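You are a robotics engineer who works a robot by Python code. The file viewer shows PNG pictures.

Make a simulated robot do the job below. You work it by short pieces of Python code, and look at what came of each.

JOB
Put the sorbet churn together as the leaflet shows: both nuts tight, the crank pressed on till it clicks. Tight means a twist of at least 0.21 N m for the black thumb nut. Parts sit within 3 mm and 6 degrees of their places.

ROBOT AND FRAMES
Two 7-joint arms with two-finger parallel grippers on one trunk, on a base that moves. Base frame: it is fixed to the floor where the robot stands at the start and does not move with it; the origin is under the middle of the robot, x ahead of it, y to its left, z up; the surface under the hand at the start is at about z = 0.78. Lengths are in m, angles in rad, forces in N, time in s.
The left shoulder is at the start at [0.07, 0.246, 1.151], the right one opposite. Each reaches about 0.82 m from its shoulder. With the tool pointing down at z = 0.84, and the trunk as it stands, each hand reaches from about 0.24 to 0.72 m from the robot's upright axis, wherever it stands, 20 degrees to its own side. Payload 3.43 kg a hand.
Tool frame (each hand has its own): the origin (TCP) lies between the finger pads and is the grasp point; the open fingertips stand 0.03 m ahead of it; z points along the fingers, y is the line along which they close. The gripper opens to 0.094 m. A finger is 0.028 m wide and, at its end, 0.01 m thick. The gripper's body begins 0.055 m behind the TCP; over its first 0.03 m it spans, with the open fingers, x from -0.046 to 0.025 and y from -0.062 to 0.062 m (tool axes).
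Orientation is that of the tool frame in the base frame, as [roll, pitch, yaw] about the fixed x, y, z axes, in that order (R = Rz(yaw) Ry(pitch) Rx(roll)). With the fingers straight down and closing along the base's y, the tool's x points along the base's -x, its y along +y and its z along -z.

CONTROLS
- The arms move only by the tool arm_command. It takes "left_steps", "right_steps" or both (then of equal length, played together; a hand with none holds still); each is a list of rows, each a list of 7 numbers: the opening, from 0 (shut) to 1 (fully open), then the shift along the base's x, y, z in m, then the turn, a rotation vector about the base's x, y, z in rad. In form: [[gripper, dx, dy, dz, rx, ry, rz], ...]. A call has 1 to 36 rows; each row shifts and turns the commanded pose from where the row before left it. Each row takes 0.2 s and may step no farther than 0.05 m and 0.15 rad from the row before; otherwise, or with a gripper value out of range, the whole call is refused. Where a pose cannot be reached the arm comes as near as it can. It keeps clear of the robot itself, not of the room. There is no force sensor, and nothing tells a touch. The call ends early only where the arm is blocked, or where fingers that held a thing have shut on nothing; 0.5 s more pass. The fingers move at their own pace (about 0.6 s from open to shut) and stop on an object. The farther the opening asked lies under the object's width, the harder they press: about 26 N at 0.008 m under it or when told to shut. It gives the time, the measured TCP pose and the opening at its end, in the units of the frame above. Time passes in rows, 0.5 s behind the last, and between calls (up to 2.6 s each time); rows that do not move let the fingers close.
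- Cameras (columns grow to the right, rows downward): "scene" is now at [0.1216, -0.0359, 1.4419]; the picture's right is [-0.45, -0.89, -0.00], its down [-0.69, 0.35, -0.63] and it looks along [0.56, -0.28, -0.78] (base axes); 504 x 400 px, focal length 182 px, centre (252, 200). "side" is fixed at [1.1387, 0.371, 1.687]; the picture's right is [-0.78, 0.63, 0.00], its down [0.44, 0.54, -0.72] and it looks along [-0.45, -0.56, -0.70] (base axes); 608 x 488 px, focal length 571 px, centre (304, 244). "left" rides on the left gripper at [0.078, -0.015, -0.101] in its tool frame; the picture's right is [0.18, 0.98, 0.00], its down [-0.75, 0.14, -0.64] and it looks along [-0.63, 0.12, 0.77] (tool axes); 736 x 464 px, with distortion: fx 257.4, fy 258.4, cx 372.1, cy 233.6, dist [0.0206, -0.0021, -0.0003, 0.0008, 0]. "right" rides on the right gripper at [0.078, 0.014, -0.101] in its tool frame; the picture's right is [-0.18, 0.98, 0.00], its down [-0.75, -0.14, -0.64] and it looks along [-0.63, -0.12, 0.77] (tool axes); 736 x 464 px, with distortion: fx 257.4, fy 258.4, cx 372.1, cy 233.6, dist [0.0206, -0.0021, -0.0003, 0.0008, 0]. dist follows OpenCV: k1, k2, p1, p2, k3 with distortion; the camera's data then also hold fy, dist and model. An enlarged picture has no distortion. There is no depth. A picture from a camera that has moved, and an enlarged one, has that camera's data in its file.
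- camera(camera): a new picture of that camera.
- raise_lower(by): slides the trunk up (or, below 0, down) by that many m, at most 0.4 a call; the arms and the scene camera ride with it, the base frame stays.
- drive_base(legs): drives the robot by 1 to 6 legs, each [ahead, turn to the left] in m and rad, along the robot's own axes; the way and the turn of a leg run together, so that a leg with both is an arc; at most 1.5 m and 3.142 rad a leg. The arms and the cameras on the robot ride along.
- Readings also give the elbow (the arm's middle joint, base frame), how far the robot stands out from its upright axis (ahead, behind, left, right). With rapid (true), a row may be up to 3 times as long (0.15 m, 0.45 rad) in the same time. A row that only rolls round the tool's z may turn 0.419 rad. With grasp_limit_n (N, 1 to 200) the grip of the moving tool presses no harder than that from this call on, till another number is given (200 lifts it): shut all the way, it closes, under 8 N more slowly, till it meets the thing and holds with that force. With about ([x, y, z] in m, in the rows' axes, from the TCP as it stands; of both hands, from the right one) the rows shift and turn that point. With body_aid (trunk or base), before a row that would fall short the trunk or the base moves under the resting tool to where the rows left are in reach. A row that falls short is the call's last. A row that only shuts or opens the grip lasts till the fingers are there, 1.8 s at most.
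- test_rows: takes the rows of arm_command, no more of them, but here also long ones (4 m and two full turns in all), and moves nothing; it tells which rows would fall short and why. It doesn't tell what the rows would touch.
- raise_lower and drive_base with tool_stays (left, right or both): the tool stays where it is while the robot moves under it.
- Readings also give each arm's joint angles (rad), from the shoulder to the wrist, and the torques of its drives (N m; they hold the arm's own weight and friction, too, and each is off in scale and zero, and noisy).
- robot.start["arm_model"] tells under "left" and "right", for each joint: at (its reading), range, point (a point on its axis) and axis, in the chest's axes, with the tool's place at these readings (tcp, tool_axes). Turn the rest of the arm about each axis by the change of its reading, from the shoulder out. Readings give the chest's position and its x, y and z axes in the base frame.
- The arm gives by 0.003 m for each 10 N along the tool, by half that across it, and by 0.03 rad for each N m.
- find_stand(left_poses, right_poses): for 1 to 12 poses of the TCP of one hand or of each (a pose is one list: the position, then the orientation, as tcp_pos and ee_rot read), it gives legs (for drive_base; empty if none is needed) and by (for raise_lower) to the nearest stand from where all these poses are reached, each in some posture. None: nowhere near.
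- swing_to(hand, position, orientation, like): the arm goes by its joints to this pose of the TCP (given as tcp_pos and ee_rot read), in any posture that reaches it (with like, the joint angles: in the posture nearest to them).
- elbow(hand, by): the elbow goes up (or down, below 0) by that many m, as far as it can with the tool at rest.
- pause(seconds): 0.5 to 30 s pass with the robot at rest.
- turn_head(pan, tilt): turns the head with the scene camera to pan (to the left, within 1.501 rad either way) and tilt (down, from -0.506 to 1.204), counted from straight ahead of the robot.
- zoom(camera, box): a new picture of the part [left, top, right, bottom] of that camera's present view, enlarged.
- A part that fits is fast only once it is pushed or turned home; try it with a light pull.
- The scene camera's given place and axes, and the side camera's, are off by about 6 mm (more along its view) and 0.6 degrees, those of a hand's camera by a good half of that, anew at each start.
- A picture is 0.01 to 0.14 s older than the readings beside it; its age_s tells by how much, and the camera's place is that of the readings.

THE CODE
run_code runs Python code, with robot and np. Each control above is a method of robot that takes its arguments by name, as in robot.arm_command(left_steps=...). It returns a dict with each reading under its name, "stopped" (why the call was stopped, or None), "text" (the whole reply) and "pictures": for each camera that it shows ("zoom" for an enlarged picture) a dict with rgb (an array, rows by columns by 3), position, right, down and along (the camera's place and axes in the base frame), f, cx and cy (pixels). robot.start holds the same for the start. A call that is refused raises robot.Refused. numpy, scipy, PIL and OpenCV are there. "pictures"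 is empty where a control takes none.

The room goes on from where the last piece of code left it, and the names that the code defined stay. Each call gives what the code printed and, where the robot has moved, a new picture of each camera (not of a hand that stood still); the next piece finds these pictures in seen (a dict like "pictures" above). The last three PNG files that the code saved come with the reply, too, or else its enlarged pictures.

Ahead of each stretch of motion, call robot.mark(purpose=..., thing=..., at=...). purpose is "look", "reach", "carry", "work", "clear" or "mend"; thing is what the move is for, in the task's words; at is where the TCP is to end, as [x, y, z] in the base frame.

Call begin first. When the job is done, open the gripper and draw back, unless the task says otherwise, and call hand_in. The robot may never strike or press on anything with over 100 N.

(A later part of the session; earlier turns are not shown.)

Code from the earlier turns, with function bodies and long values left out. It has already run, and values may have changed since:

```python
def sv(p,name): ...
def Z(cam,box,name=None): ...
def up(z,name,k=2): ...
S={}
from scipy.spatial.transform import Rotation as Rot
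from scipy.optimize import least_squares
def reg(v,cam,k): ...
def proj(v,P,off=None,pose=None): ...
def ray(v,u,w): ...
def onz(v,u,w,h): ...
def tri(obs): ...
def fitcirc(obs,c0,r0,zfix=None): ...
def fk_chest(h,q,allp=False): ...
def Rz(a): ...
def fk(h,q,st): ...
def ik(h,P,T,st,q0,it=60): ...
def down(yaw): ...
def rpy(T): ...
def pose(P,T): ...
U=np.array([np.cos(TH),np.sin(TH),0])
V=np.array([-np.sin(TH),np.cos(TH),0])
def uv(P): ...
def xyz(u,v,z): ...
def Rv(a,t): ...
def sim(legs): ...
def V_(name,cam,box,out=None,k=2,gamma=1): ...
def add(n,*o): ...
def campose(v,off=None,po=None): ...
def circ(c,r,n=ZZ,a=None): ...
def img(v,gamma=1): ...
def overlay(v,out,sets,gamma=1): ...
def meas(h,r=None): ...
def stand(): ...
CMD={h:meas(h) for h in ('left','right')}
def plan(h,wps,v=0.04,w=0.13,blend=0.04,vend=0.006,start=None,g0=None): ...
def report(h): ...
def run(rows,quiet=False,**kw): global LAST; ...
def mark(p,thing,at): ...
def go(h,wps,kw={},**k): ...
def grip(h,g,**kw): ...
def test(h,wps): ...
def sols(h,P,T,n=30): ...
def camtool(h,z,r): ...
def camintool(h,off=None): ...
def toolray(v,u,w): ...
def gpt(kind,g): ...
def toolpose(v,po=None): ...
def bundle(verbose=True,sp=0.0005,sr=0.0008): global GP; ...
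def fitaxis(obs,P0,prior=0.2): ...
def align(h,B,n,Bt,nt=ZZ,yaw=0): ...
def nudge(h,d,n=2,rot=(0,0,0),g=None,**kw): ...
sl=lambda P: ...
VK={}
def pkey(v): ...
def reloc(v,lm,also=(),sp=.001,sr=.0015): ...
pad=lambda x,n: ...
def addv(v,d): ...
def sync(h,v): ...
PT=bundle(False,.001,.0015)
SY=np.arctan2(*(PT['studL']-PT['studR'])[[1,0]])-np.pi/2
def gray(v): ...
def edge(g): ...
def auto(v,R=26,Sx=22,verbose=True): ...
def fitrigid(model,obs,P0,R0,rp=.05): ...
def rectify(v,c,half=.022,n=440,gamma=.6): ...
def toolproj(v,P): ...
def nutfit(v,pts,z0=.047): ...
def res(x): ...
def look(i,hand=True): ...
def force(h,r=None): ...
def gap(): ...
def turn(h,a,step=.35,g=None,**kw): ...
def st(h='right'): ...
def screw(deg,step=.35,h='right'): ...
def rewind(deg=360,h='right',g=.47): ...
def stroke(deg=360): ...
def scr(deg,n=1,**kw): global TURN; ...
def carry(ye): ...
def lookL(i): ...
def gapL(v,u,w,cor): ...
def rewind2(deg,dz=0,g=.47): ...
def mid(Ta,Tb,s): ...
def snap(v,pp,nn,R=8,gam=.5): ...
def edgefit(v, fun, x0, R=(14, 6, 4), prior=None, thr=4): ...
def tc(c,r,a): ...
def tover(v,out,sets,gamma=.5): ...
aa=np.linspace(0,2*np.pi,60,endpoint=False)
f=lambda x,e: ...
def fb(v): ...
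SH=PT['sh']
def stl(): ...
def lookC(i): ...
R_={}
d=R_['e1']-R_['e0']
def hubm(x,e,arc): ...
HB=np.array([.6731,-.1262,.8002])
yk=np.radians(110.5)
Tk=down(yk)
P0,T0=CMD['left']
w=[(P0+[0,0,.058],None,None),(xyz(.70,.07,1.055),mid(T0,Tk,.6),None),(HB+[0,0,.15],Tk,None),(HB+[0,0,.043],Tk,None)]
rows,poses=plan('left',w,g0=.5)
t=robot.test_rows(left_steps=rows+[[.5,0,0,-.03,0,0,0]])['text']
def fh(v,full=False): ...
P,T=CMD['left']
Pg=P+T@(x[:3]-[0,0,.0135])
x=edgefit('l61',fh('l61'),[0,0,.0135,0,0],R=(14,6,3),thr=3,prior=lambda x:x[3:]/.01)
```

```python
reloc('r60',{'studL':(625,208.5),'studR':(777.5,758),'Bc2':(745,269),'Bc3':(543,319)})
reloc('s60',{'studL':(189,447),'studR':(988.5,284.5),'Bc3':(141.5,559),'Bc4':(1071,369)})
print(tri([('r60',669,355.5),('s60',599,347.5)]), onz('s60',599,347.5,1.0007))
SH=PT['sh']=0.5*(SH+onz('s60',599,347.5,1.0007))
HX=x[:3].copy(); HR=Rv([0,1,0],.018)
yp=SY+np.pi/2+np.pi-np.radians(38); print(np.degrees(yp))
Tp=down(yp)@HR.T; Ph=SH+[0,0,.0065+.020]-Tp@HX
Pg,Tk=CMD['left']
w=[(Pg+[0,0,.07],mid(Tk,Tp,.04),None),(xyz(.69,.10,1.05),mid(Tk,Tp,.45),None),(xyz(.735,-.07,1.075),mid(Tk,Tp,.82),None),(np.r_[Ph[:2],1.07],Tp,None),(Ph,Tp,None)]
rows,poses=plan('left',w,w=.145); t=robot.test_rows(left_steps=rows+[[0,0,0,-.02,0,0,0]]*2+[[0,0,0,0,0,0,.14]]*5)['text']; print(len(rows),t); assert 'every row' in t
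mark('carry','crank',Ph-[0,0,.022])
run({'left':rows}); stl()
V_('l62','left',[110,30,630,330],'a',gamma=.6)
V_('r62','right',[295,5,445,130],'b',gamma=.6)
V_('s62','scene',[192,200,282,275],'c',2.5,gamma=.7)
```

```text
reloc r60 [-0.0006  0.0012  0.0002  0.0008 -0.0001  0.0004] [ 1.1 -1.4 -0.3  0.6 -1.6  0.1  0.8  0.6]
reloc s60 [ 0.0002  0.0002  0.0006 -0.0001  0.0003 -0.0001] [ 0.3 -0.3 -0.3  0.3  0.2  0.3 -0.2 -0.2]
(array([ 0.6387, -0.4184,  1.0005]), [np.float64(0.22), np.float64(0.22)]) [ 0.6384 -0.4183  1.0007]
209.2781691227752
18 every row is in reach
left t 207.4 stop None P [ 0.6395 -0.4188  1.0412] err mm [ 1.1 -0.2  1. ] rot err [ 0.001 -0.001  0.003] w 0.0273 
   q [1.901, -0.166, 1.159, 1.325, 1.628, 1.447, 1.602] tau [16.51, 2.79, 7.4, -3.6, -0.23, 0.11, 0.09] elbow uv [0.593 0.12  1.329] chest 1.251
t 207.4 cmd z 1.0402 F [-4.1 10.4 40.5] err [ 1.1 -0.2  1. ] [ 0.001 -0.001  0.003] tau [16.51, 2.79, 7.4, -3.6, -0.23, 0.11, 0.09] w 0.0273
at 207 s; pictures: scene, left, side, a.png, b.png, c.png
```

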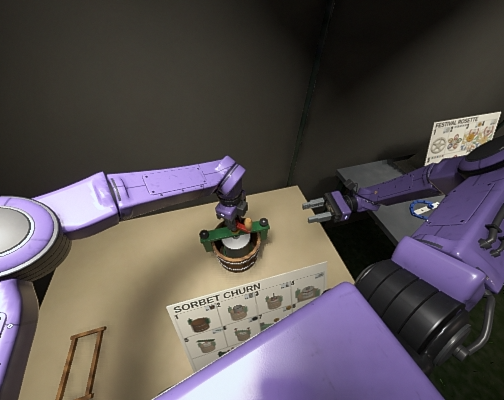

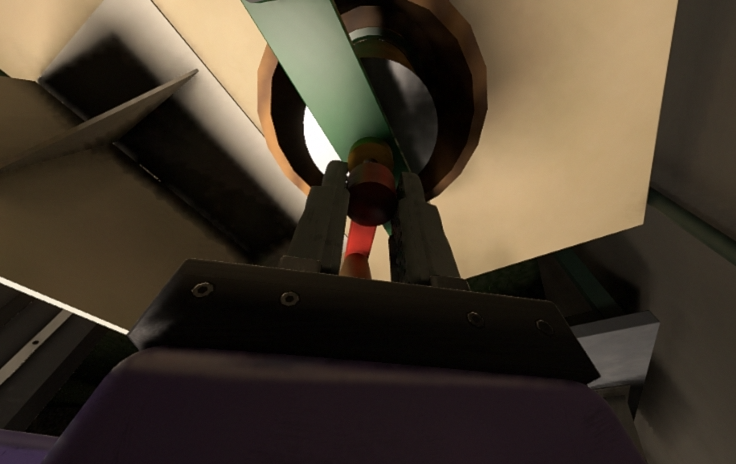

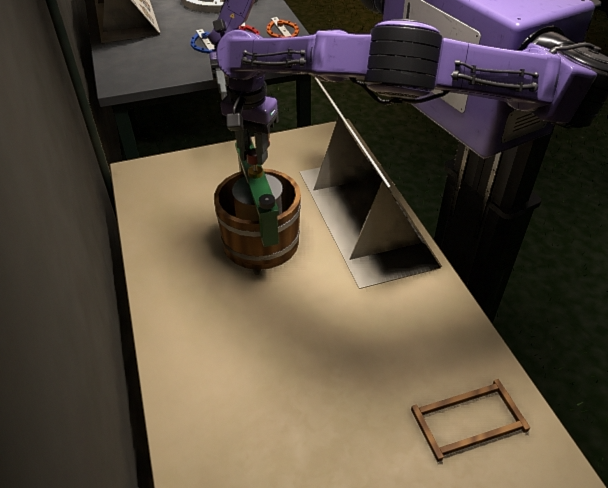

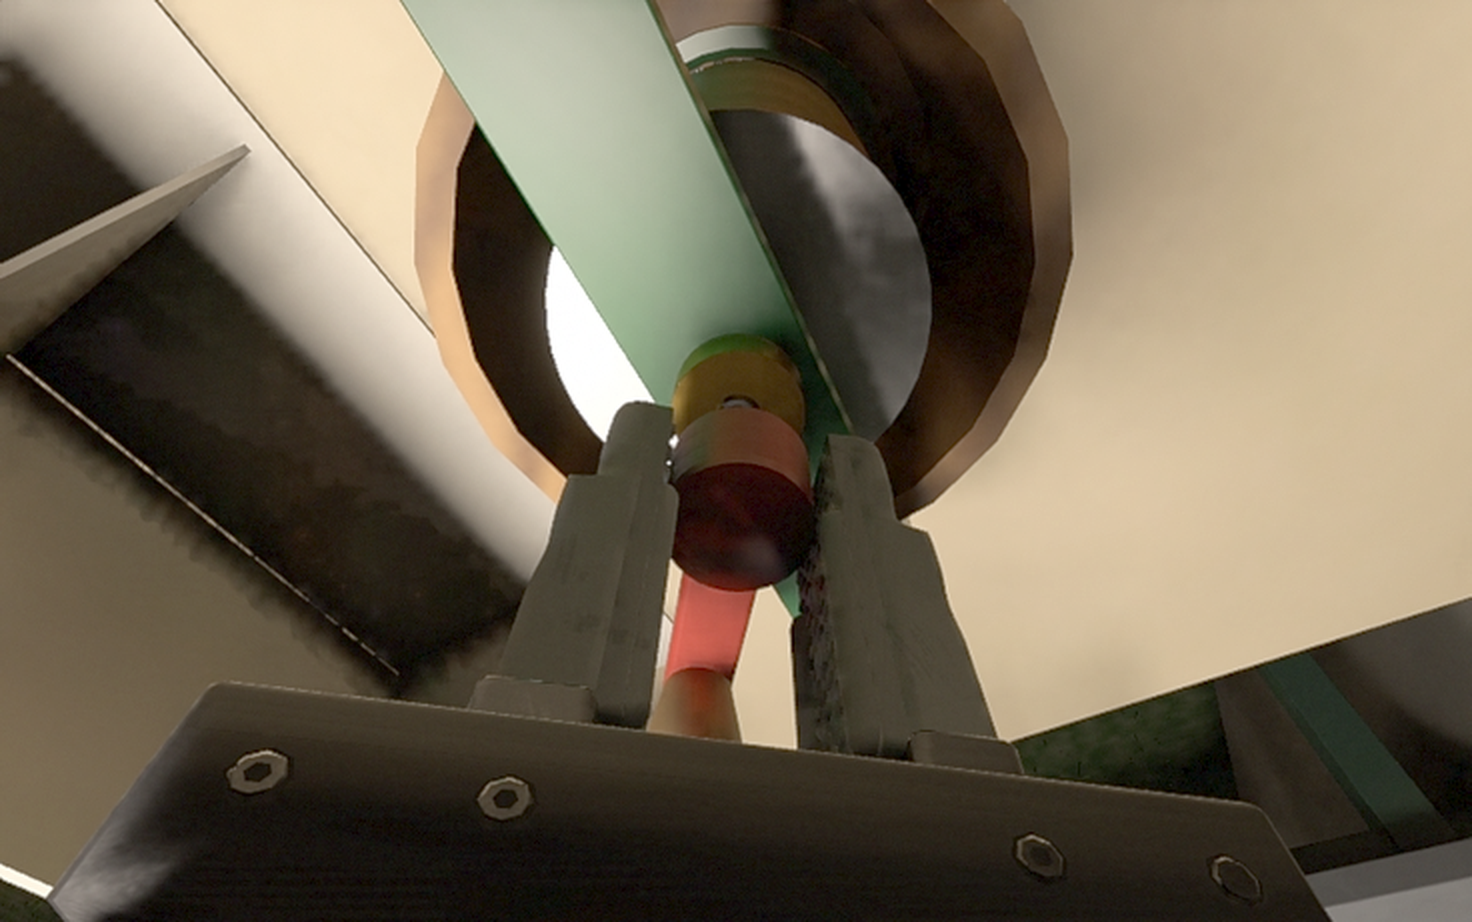

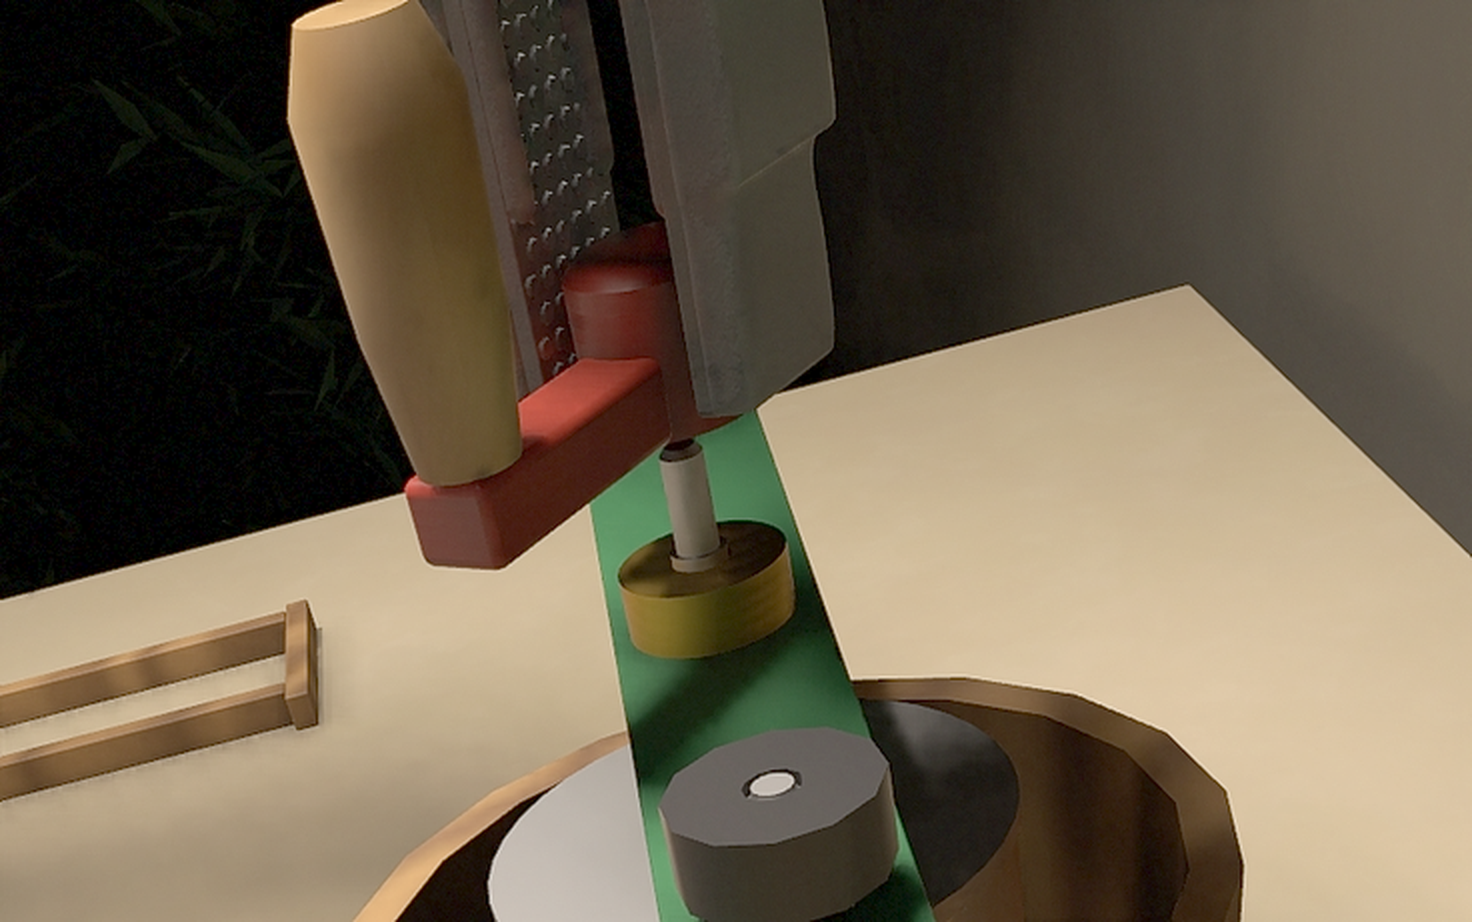

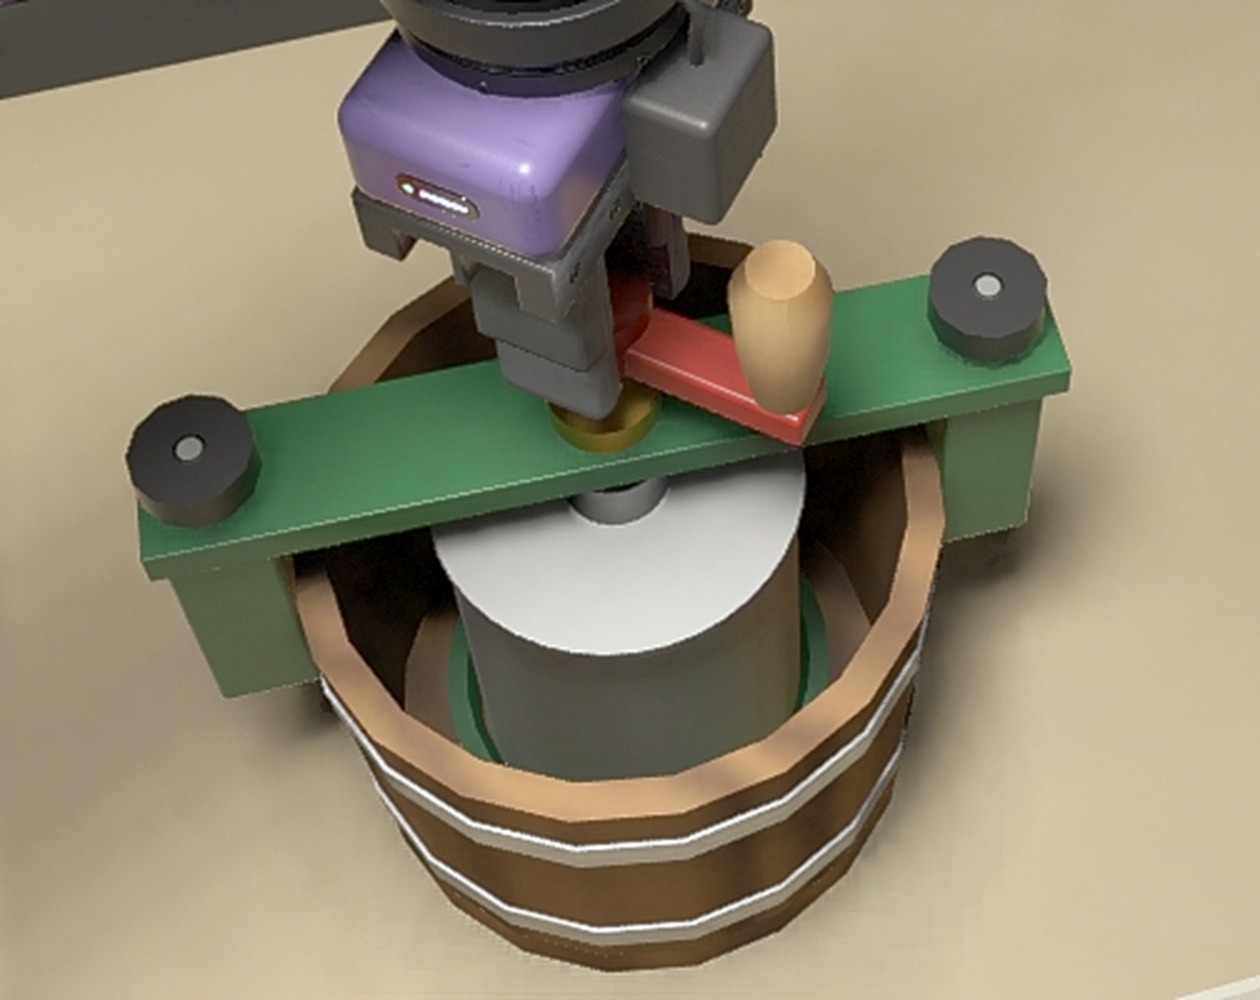

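```python
V_('l62b','left',[300,125,450,240]); V_('r62b','right',[325,25,405,105]); V_('d62','side',[215,125,295,215],None,2)
reloc('r62',{'studR':(772,783.5),'sh':(681,446)},also=('r62b',),sp=.0015)
reloc('s62',{'studL':(189,448),'studR':(987.5,285.5),'Bc3':(141.5,560),'Bc4':(1070,370)})
# bush top centre from the earlier free views
xb=edgefit('s60',lambda x,e:proj('s60',tc([x[0],x[1],.9828],.015,aa+e)),[.6383,-.4182],R=(6,3)); BT=np.r_[xb,.9828]; print('bush',BT,(uv(BT)-uv(SH))*1000)
x=edgefit('l62b',fh('l62b'),[*HX,0,.02],R=(14,6,3),thr=3,prior=lambda x:x[3:]/.01); print('hub in tool',x*1000); HX=x[:3].copy()
P,T=toolpose('l62b'); b0=T.T@(BT-P); print('bush in tool nominal',b0*1000)
Rb=T.T@down(yp); ab=np.linspace(-1.6,1.5,30)
fbb=lambda x,e: toolproj('l62b',np.vstack([tc([0,0,0],.015,ab+e),tc([0,0,.0101],.015,np.linspace(-1,.8,20)+e)])@Rb.T+[x[0],x[1],x[2]])
xb=edgefit('l62b',fbb,b0,R=(14,6,3),thr=2,prior=lambda x:[(x[2]-b0[2])/.0001]); print('bush in tool',xb*1000)
Pt=BT-T@xb; n=Pt+T@HX; print('hub top',(uv(n)-uv(SH))*1000)
tover('l62b','a',[fh('l62b')(x,0),fbb(xb,0)],.5)
overlay('r62b','b',[circ(n,.01395)[::3],circ(n-[0,0,.02],.01395)[::3],circ(BT,.015)[::3],circ(SH-[0,0,.0015],.004)[::8]],.5)
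overlay('d62','c',[circ(n,.01395)[::3],circ(n-[0,0,.02],.01395)[::3],circ(BT,.015)[::3],[PT['studL']]],.5)
```

```text
reloc r62 [-0.0005  0.0014 -0.0007  0.0004 -0.0006 -0.0006] [ 0.5  0.5 -0.7 -0.5]
reloc s62 [ 0.0002  0.0001  0.0005 -0.0001  0.0003 -0.0001] [ 0.2 -0.3 -0.2  0.3  0.2  0.2 -0.2 -0.2]
n 60 / 60 med 0.31
bush [ 0.6387 -0.4183  0.9828] [  0.1204   0.0117 -17.9   ]
n 62 / 62 med 0.48
hub in tool [ 0.6912 -0.1417 12.89   -0.4366 29.0583]
bush in tool nominal [ 1.1313 -1.477  58.838 ]
n 50 / 50 med 0.48
bush in tool [ 0.8038 -0.5059 58.7982]
hub top [ 0.8872  0.2659 28.0027]
at 207 s; pictures: a.png, b.png, c.png
```

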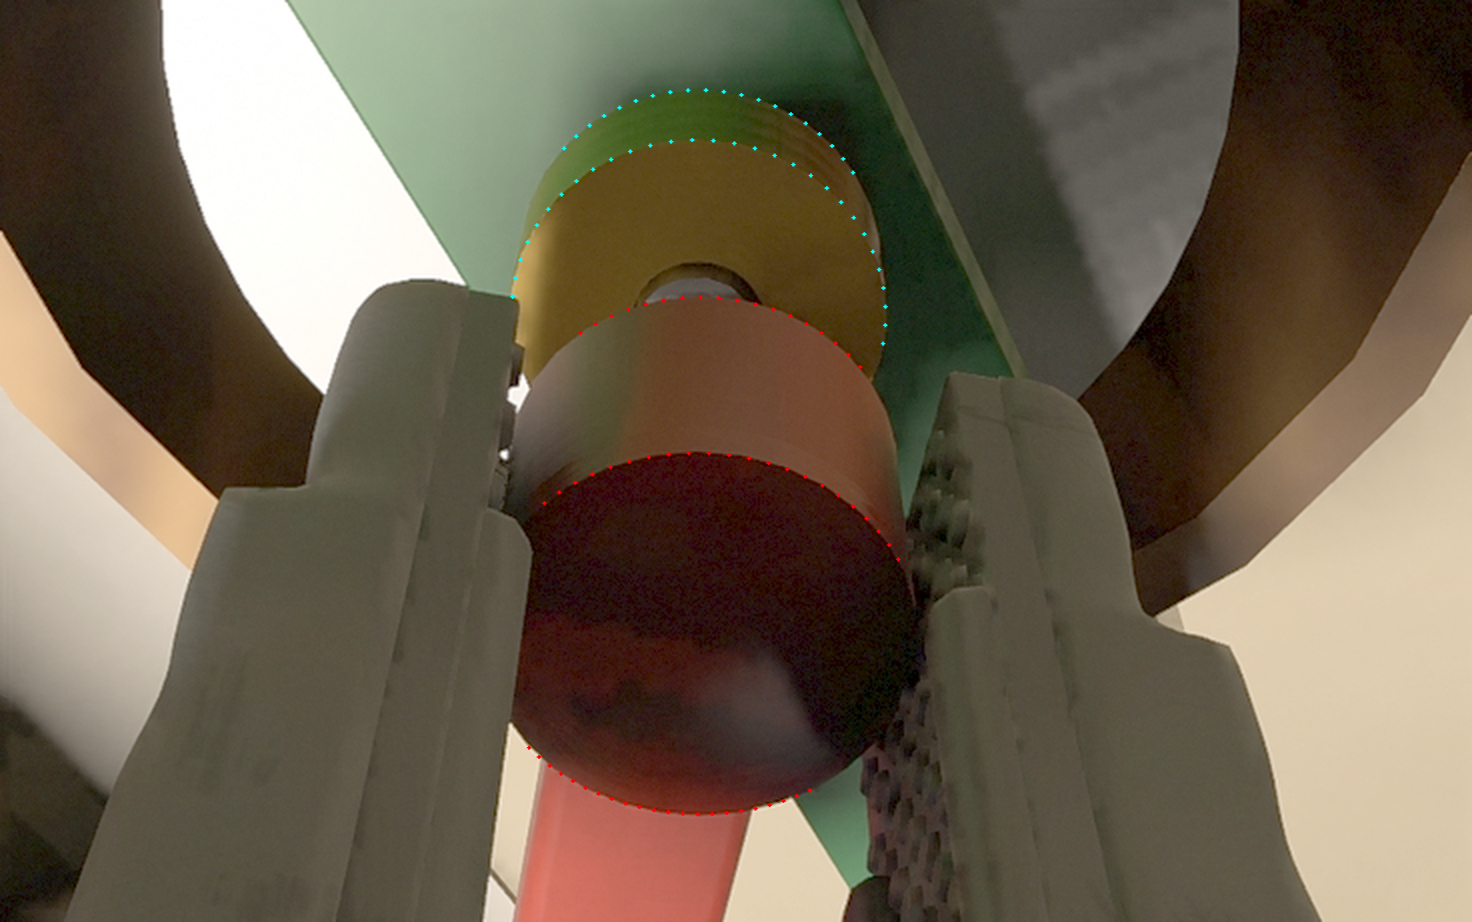

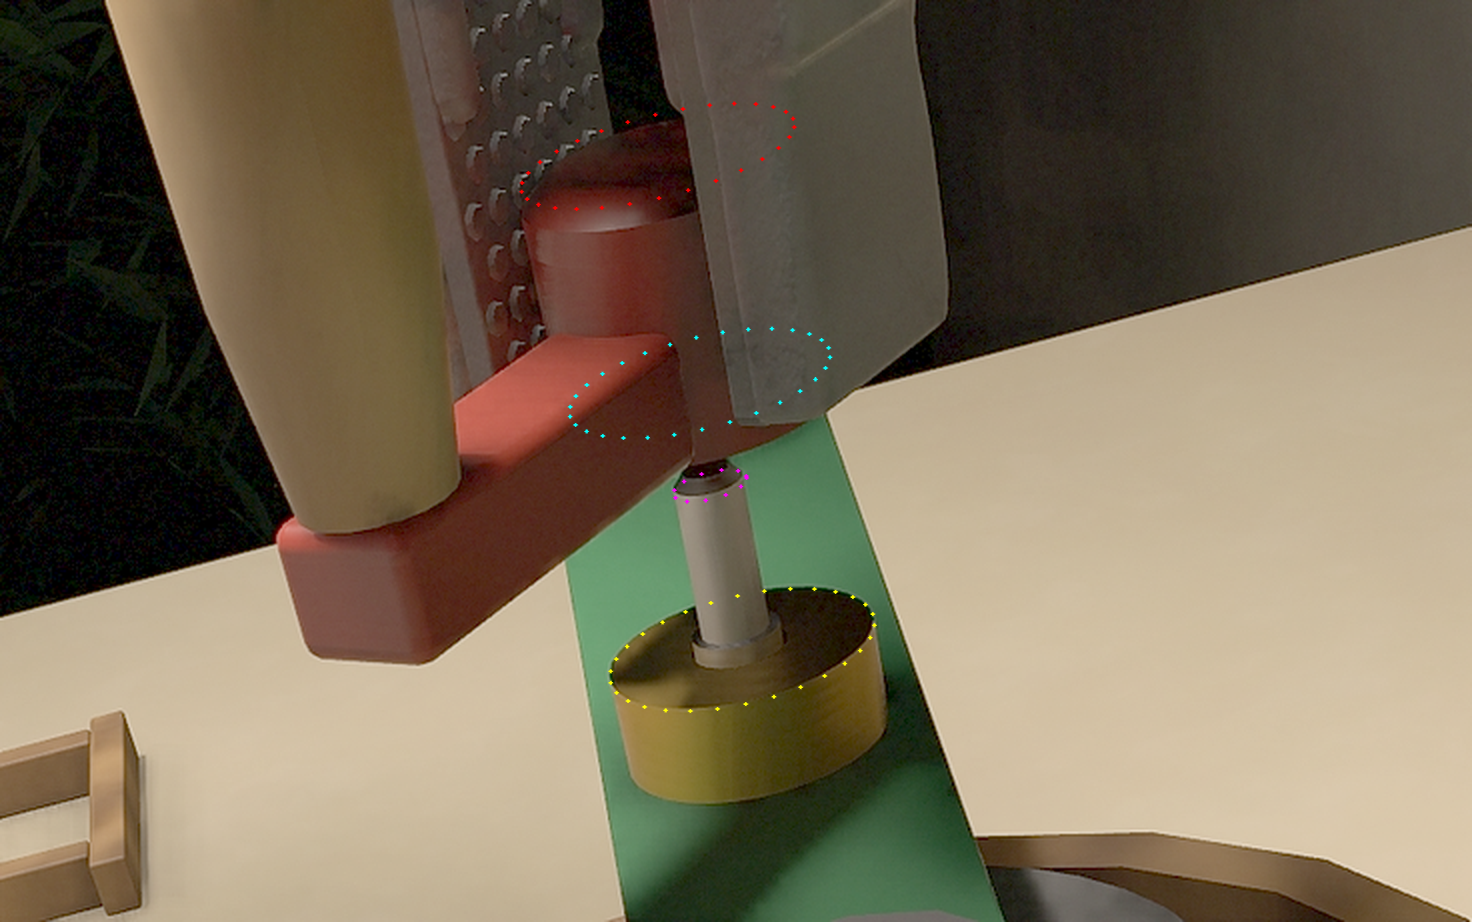

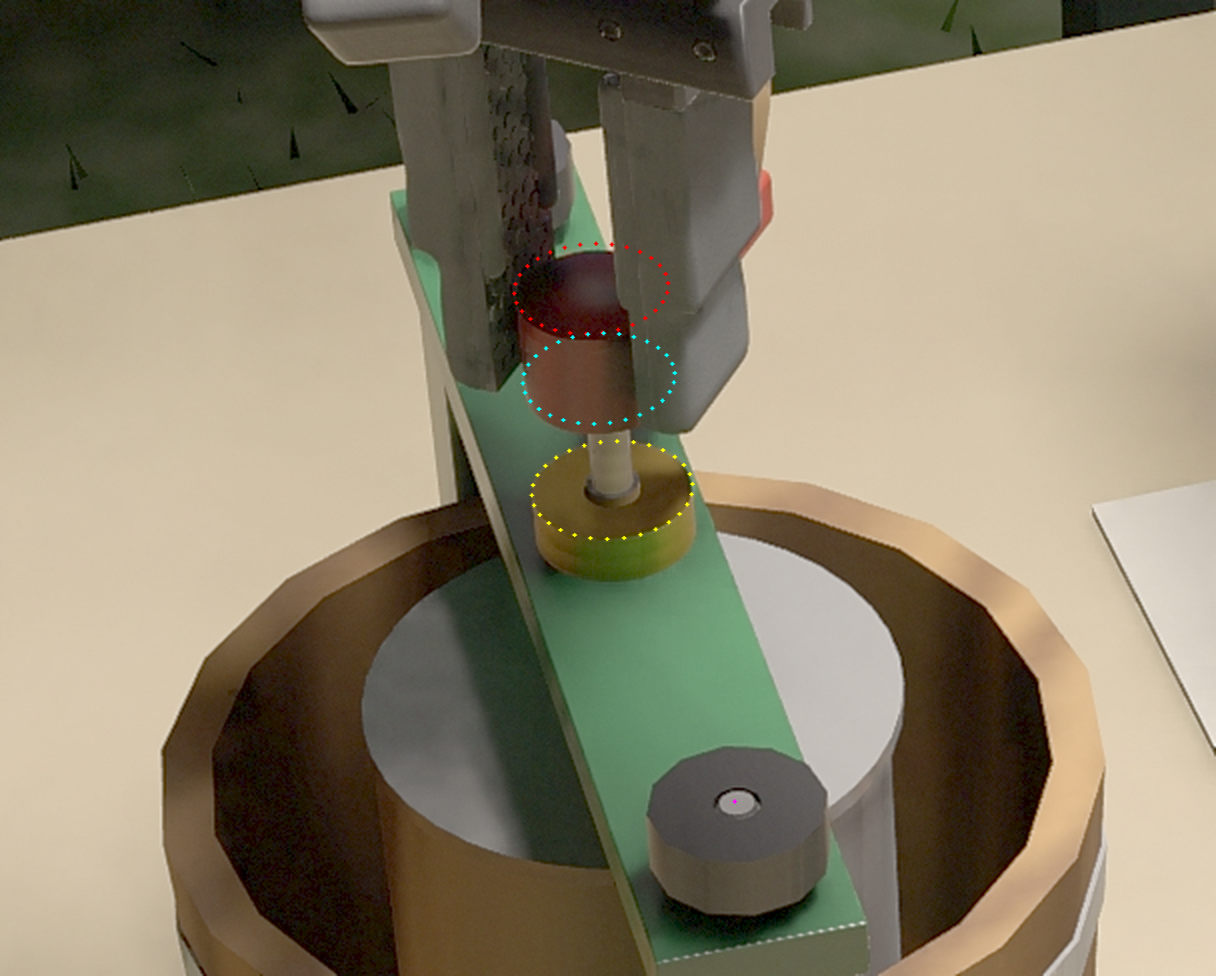

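```python
def multifit(items,x0,R=(14,6,4),prior=None,thr=3):
    x=np.array(x0,float)
    for r in R:
        D=[]
        for v,fun in items:
            p=fun(x,0); tg=fun(x,1e-3)-p; tg/=np.linalg.norm(tg,axis=1)[:,None]; nn=np.c_[-tg[:,1],tg[:,0]]
            q,sc=snap(v,p,nn,r); D.append((fun,q,nn,sc>thr))
        s=least_squares(lambda x:np.r_[np.concatenate([((f(x,0)-q)*nn).sum(1)[ok] for f,q,nn,ok in D]),prior(x) if prior else []],x,x_scale=.001,loss='cauchy'); x=s.x
    print([np.median(np.abs(((f(x,0)-q)*nn).sum(1)[ok])).round(2) for f,q,nn,ok in D]); return x
def hw(x,at,ab,e): return np.vstack([tc([0,0,0],.01395,at+e),tc([0,0,-x[5]],.01395,ab+e)])@Rot.from_rotvec([x[3],x[4],0]).as_matrix().T+x[:3]
L=np.linspace; dr=np.radians
P,T=toolpose('l62b')
it=[('r62b',lambda x,e:proj('r62b',hw(x,L(dr(60),dr(255),30),L(dr(245),dr(290),12),e))),
    ('d62',lambda x,e:proj('d62',np.vstack([hw(x,L(dr(-120),dr(80),30),L(dr(-10),dr(80),14),e),tc(BT,.015,L(dr(-60),dr(170),30)+e)]))+x[9:11]*1000),
    ('l62b',lambda x,e:toolproj('l62b',(np.vstack([hw(x,np.r_[L(-.9,.9,22),L(2.4,3.8,22)]+.51,L(-.7,.8,18)+.51,e),tc(BT,.015,L(-1.5,1.6,30)+.51+e)])-P-x[6:9])@T))]
x=multifit(it,[*(n+[-.0007,-.0004,-.0018]),0,0,.020,*(Pt-P+[-.0007,-.0004,-.0018]),.001,.001],R=(8,5,3))
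print(x); Rm=Rot.from_rotvec([x[3],x[4],0]).as_matrix(); hb=x[:3]+Rm@[0,0,-x[5]]
print('top',(uv(x[:3])-uv(SH))*1000,'bottom',(uv(hb)-uv(SH))*1000)
tover('r62b','a',[it[0][1](x,0)]); tover('d62','b',[it[1][1](x,0)])
k=tri([('s62',779,269),('r62',350,14)]); d=k[0]-x[:3]; print(k,np.degrees(np.arctan2(d[1],d[0]))%360,np.linalg.norm(d[:2]),d[2])
HT=x[:3].copy()
```

```text
[np.float64(0.39), np.float64(0.61), np.float64(0.38)]
[ 0.6388 -0.419   1.027  -0.0033  0.0054  0.021  -0.0004  0.0009 -0.0007 -0.0005  0.001 ]
top [ 0.3914 -0.5637 26.2568] bottom [ 0.3106 -0.6694  5.2443]
(array([ 0.5934, -0.4436,  1.0703]), [np.float64(0.43), np.float64(0.43)]) 208.4981400332931 0.051647388372766556 0.04335142985751306
at 207 s; pictures: a.png, b.png
```

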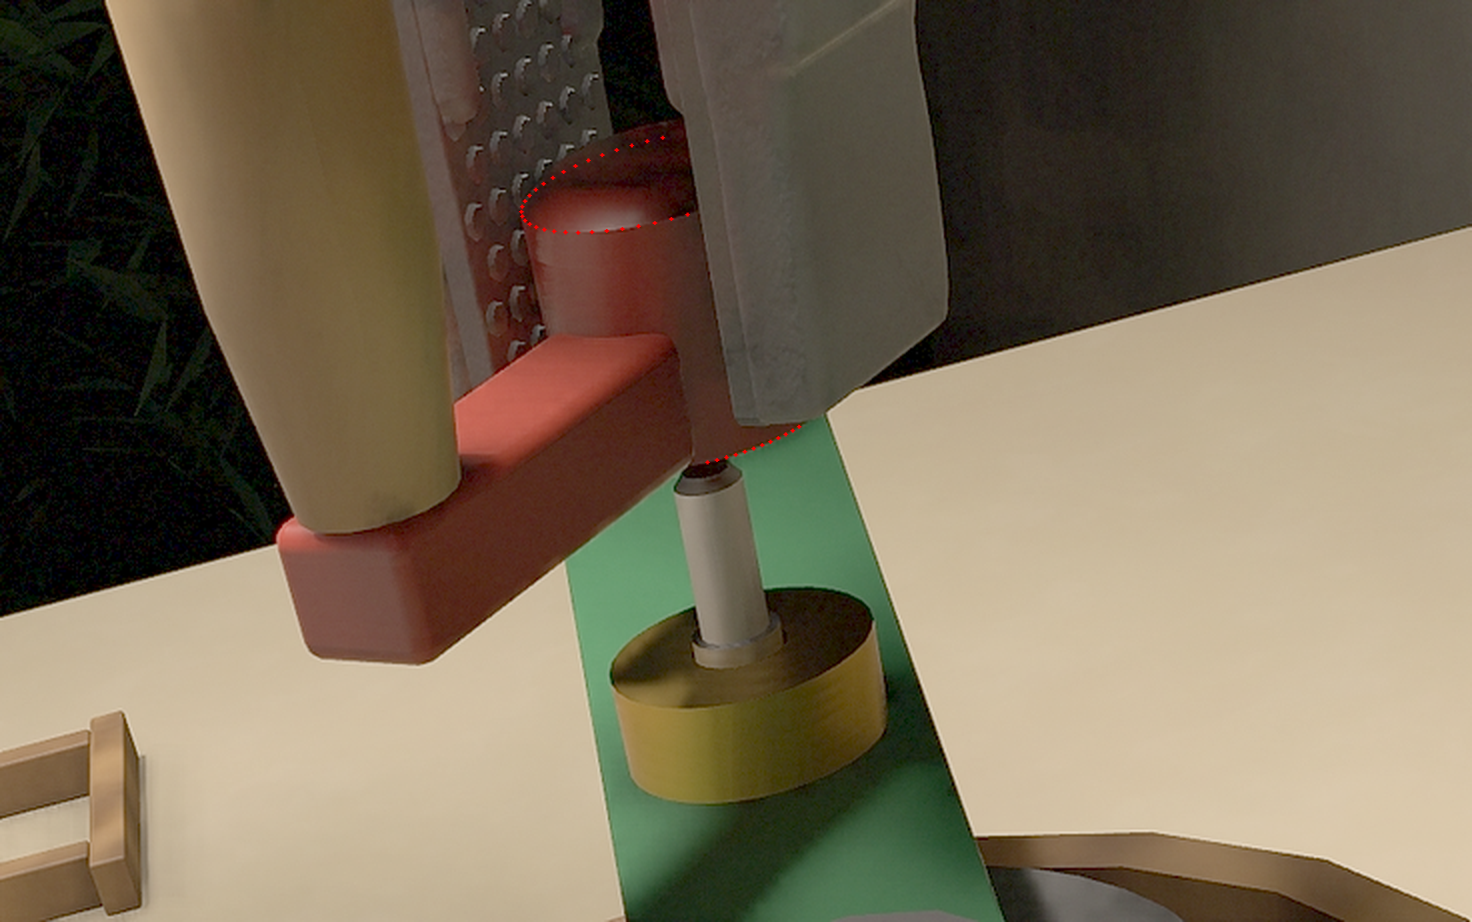

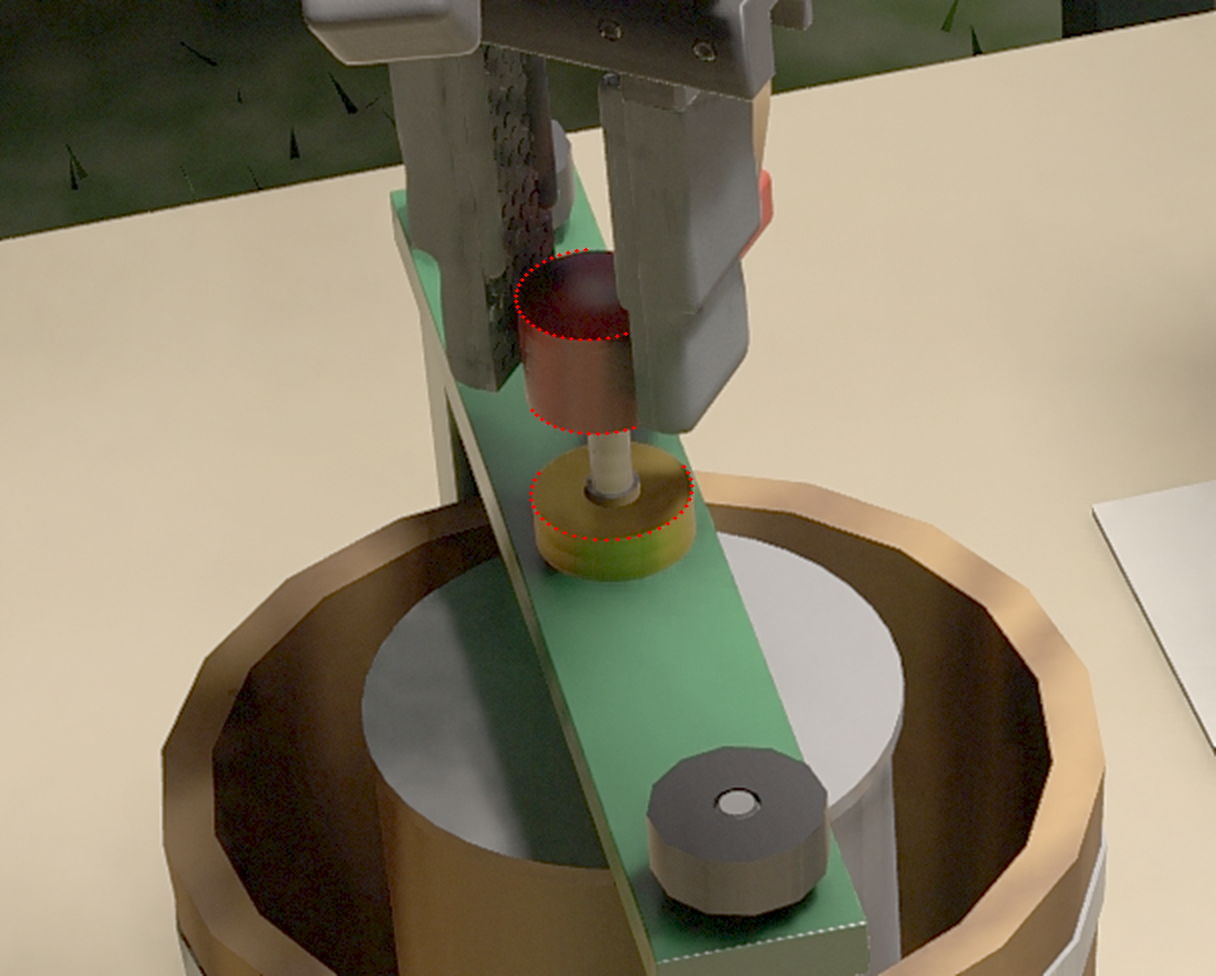

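```python
Ph,Tp=CMD['left']; P1=Ph-.00035*U+.0006*V; Z0=Ph[2]; HB0=hb[2]
go('left',[(P1-[0,0,.0025],None,None),(P1-[0,0,.010],None,None)],v=.005,vend=.003,blend=.002,kw={'quiet':True}); stl()
if force('left')[2]>33:
    mark('work','crank',P1-[0,0,.022])
    go('left',[(P1-[0,0,.021],None,None)],v=.005,vend=.002,kw={'quiet':True}); stl()
def lookK(i):
    V_(f'l{i}','left',[300,125,450,240],'a',gamma=.5)
    V_(f'd{i}','side',[215,125,295,215],'c',2,gamma=.6)
    V_(f'r{i}','right',[325,25,405,105],'b',gamma=.55)
    print('cmd hub bottom',round(HB0+CMD['left'][0][2]-Z0,4))
lookK(63)
```

```text
t 208.6 cmd z 1.0302 F [-4.8 10.1 39.4] err [0.7 0.6 1.3] [ 0.002 -0.002  0.003] tau [15.85, 2.04, 7.29, -3.03, 0.08, 0.33, 0.08] w 0.0273
t 209.9 cmd z 1.0192 F [-4.8  6.1 34.6] err [ 1.  -0.8  1.9] [ 0.002 -0.005  0.003] tau [14.35, 0.2, 6.83, -2.53, 0.35, 0.45, 0.09] w 0.0273
cmd hub bottom 0.9849
at 210 s; pictures: scene, left, side, a.png, c.png, b.png
```

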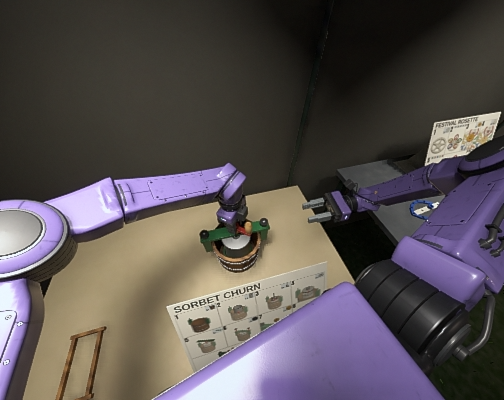

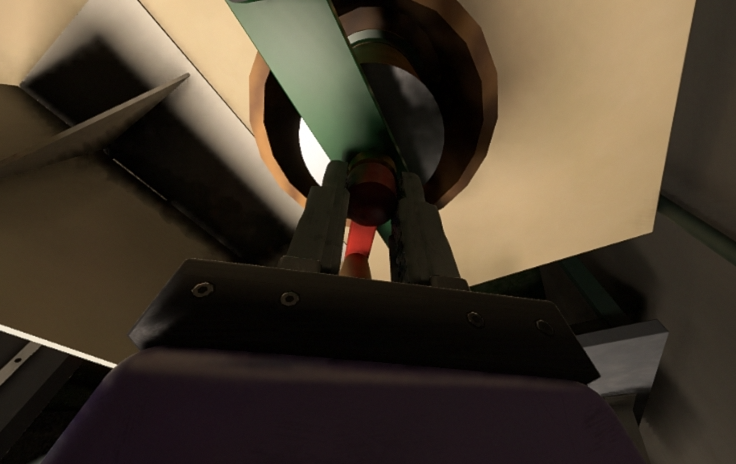

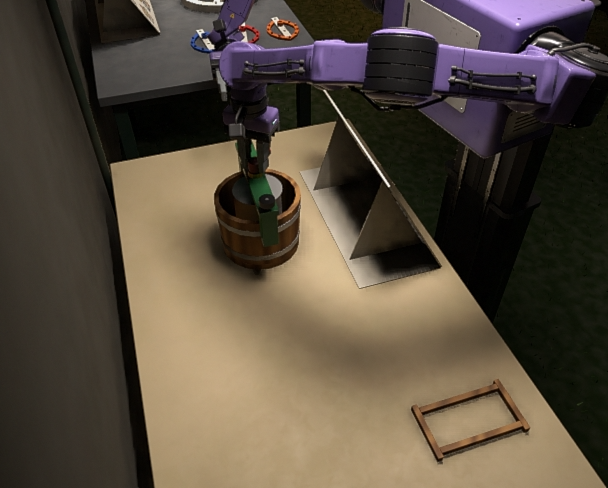

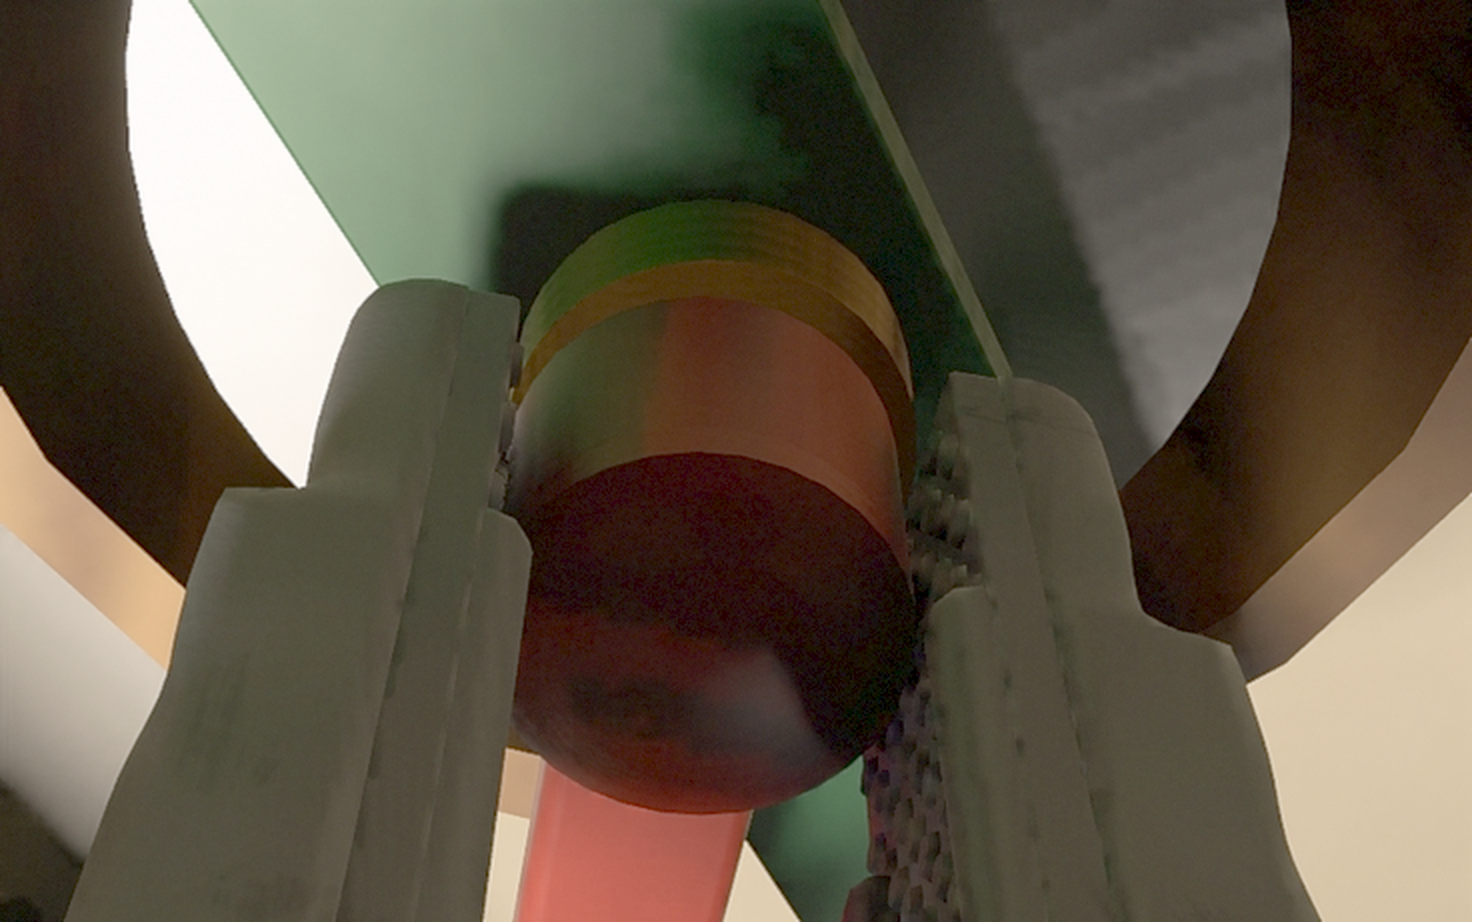

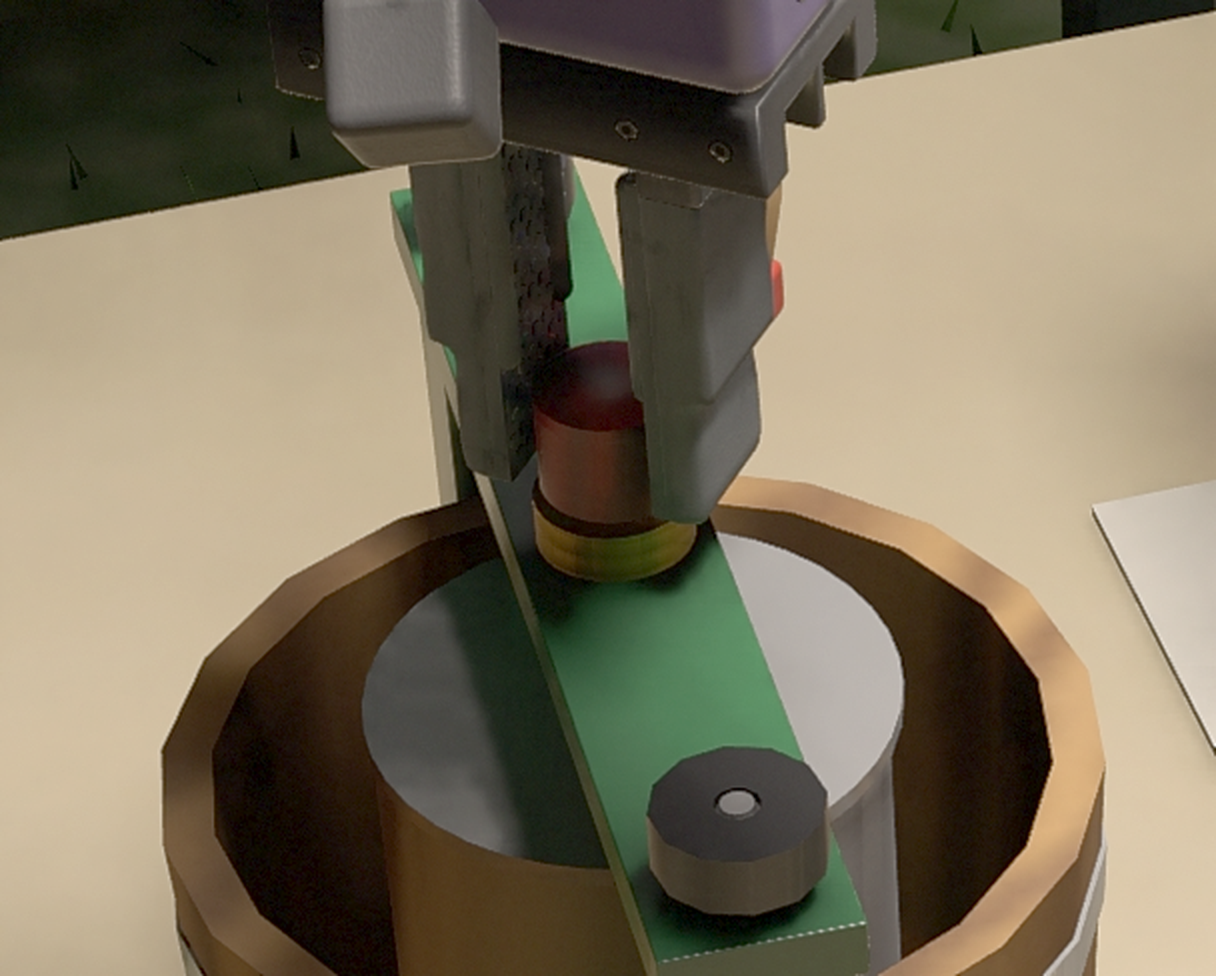

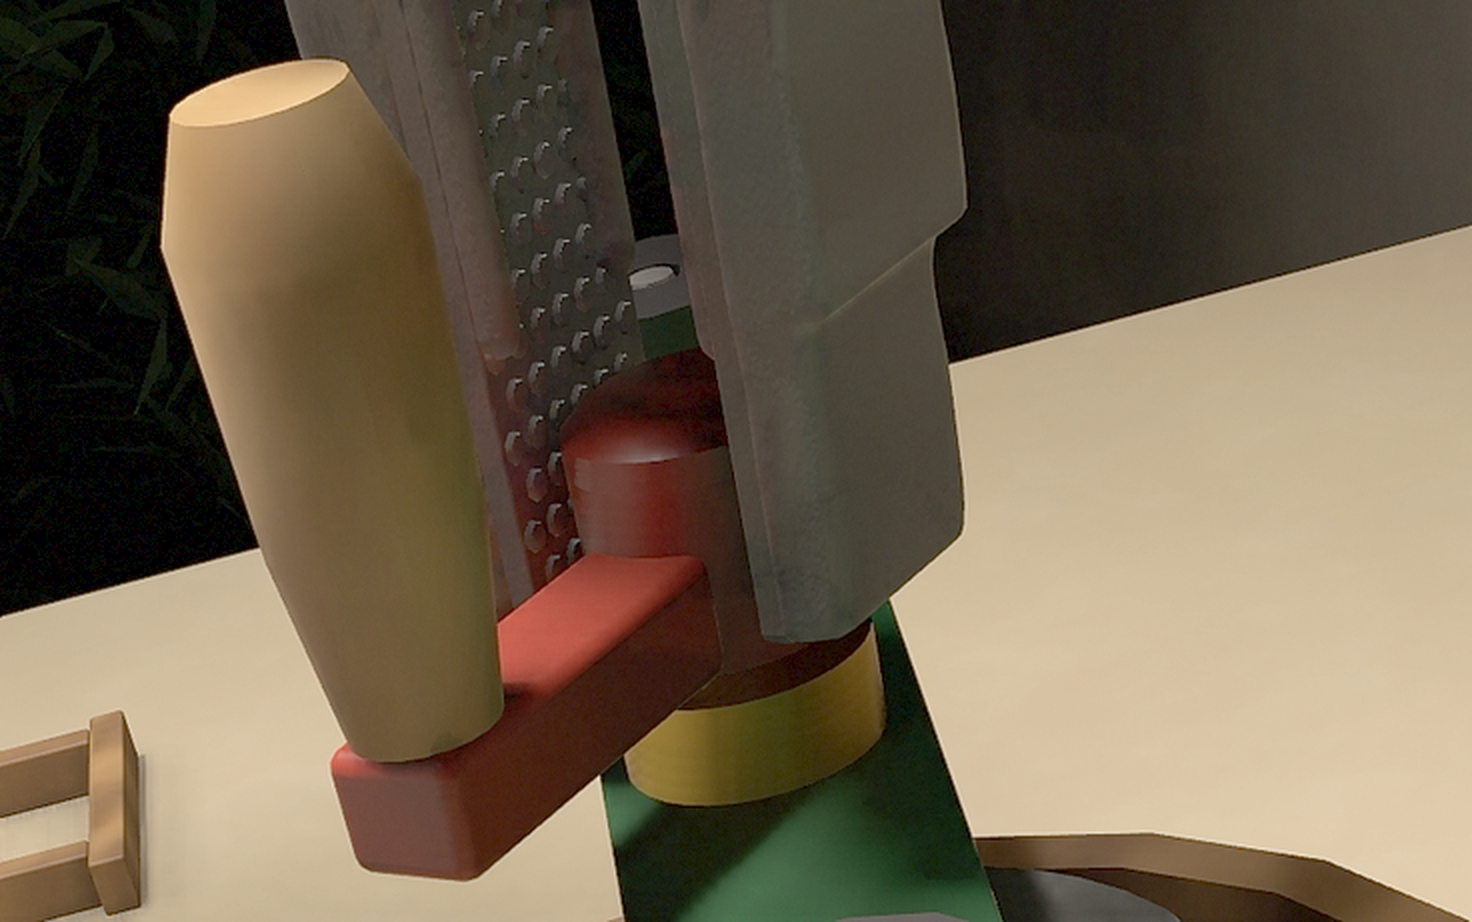

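```python
def hubz(v,z0):
    VK[v]=VK['r62b']; S[v]=dict(S['r62b'],rgb=S[v]['rgb'])
    best=None
    f1=lambda x,e:proj(v,tc(BT,.015,L(dr(235),dr(310),20)+e))+np.array([0,x[0]])*1000
    o=multifit([(v,f1)],[0.],R=(6,3))
    f2=lambda x,e:proj(v,tc(np.r_[BT[:2],x[0]]+x[1]*U,.01395,L(dr(165),dr(255),30)+e))+np.array([0,o[0]])*1000
    x=multifit([(v,f2)],[z0+.021,0.],R=(16,6,3)); print(v,'hub bottom',round(x[0]-.021,5),'du',round(x[1]*1000,2),'img shift',round(o[0]*1000,2)); return x[0]-.021
z=hubz('r63',.9865)
for i in (64,65):
    nudge('left',[0,0,-.003],3,quiet=True); stl()
    V_(f'r{i}','right',[325,25,405,105],'c' if i==64 else 'b',gamma=.55); z=hubz(f'r{i}',z-.0005)
V_('l65','left',[300,125,450,240],'a',gamma=.5)
```

```text
[np.float64(0.63)]
[np.float64(0.2)]
r63 hub bottom 0.98565 du -0.99 img shift -2.25
t 210.6 cmd z 1.0162 F [-4.   5.  30.8] err [-0.1  0.1  3.2] [ 0.002 -0.005  0.003] tau [12.92, 0.12, 6.06, -2.39, 0.33, 0.43, 0.02] w 0.0273
[np.float64(0.49)]
[np.float64(0.24)]
r64 hub bottom 0.98461 du -0.83 img shift -2.89
t 211.6 cmd z 1.0132 F [-3.5  4.6 22. ] err [-0.2 -0.2  6.1] [ 0.001 -0.005  0.003] tau [9.81, -0.76, 3.46, -1.35, 0.14, 0.26, 0.02] w 0.0273
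[np.float64(1.46)]
[np.float64(0.26)]
r65 hub bottom 0.98467 du 0.5 img shift 5.18
at 212 s; pictures: scene, side, c.png, b.png, a.png
```

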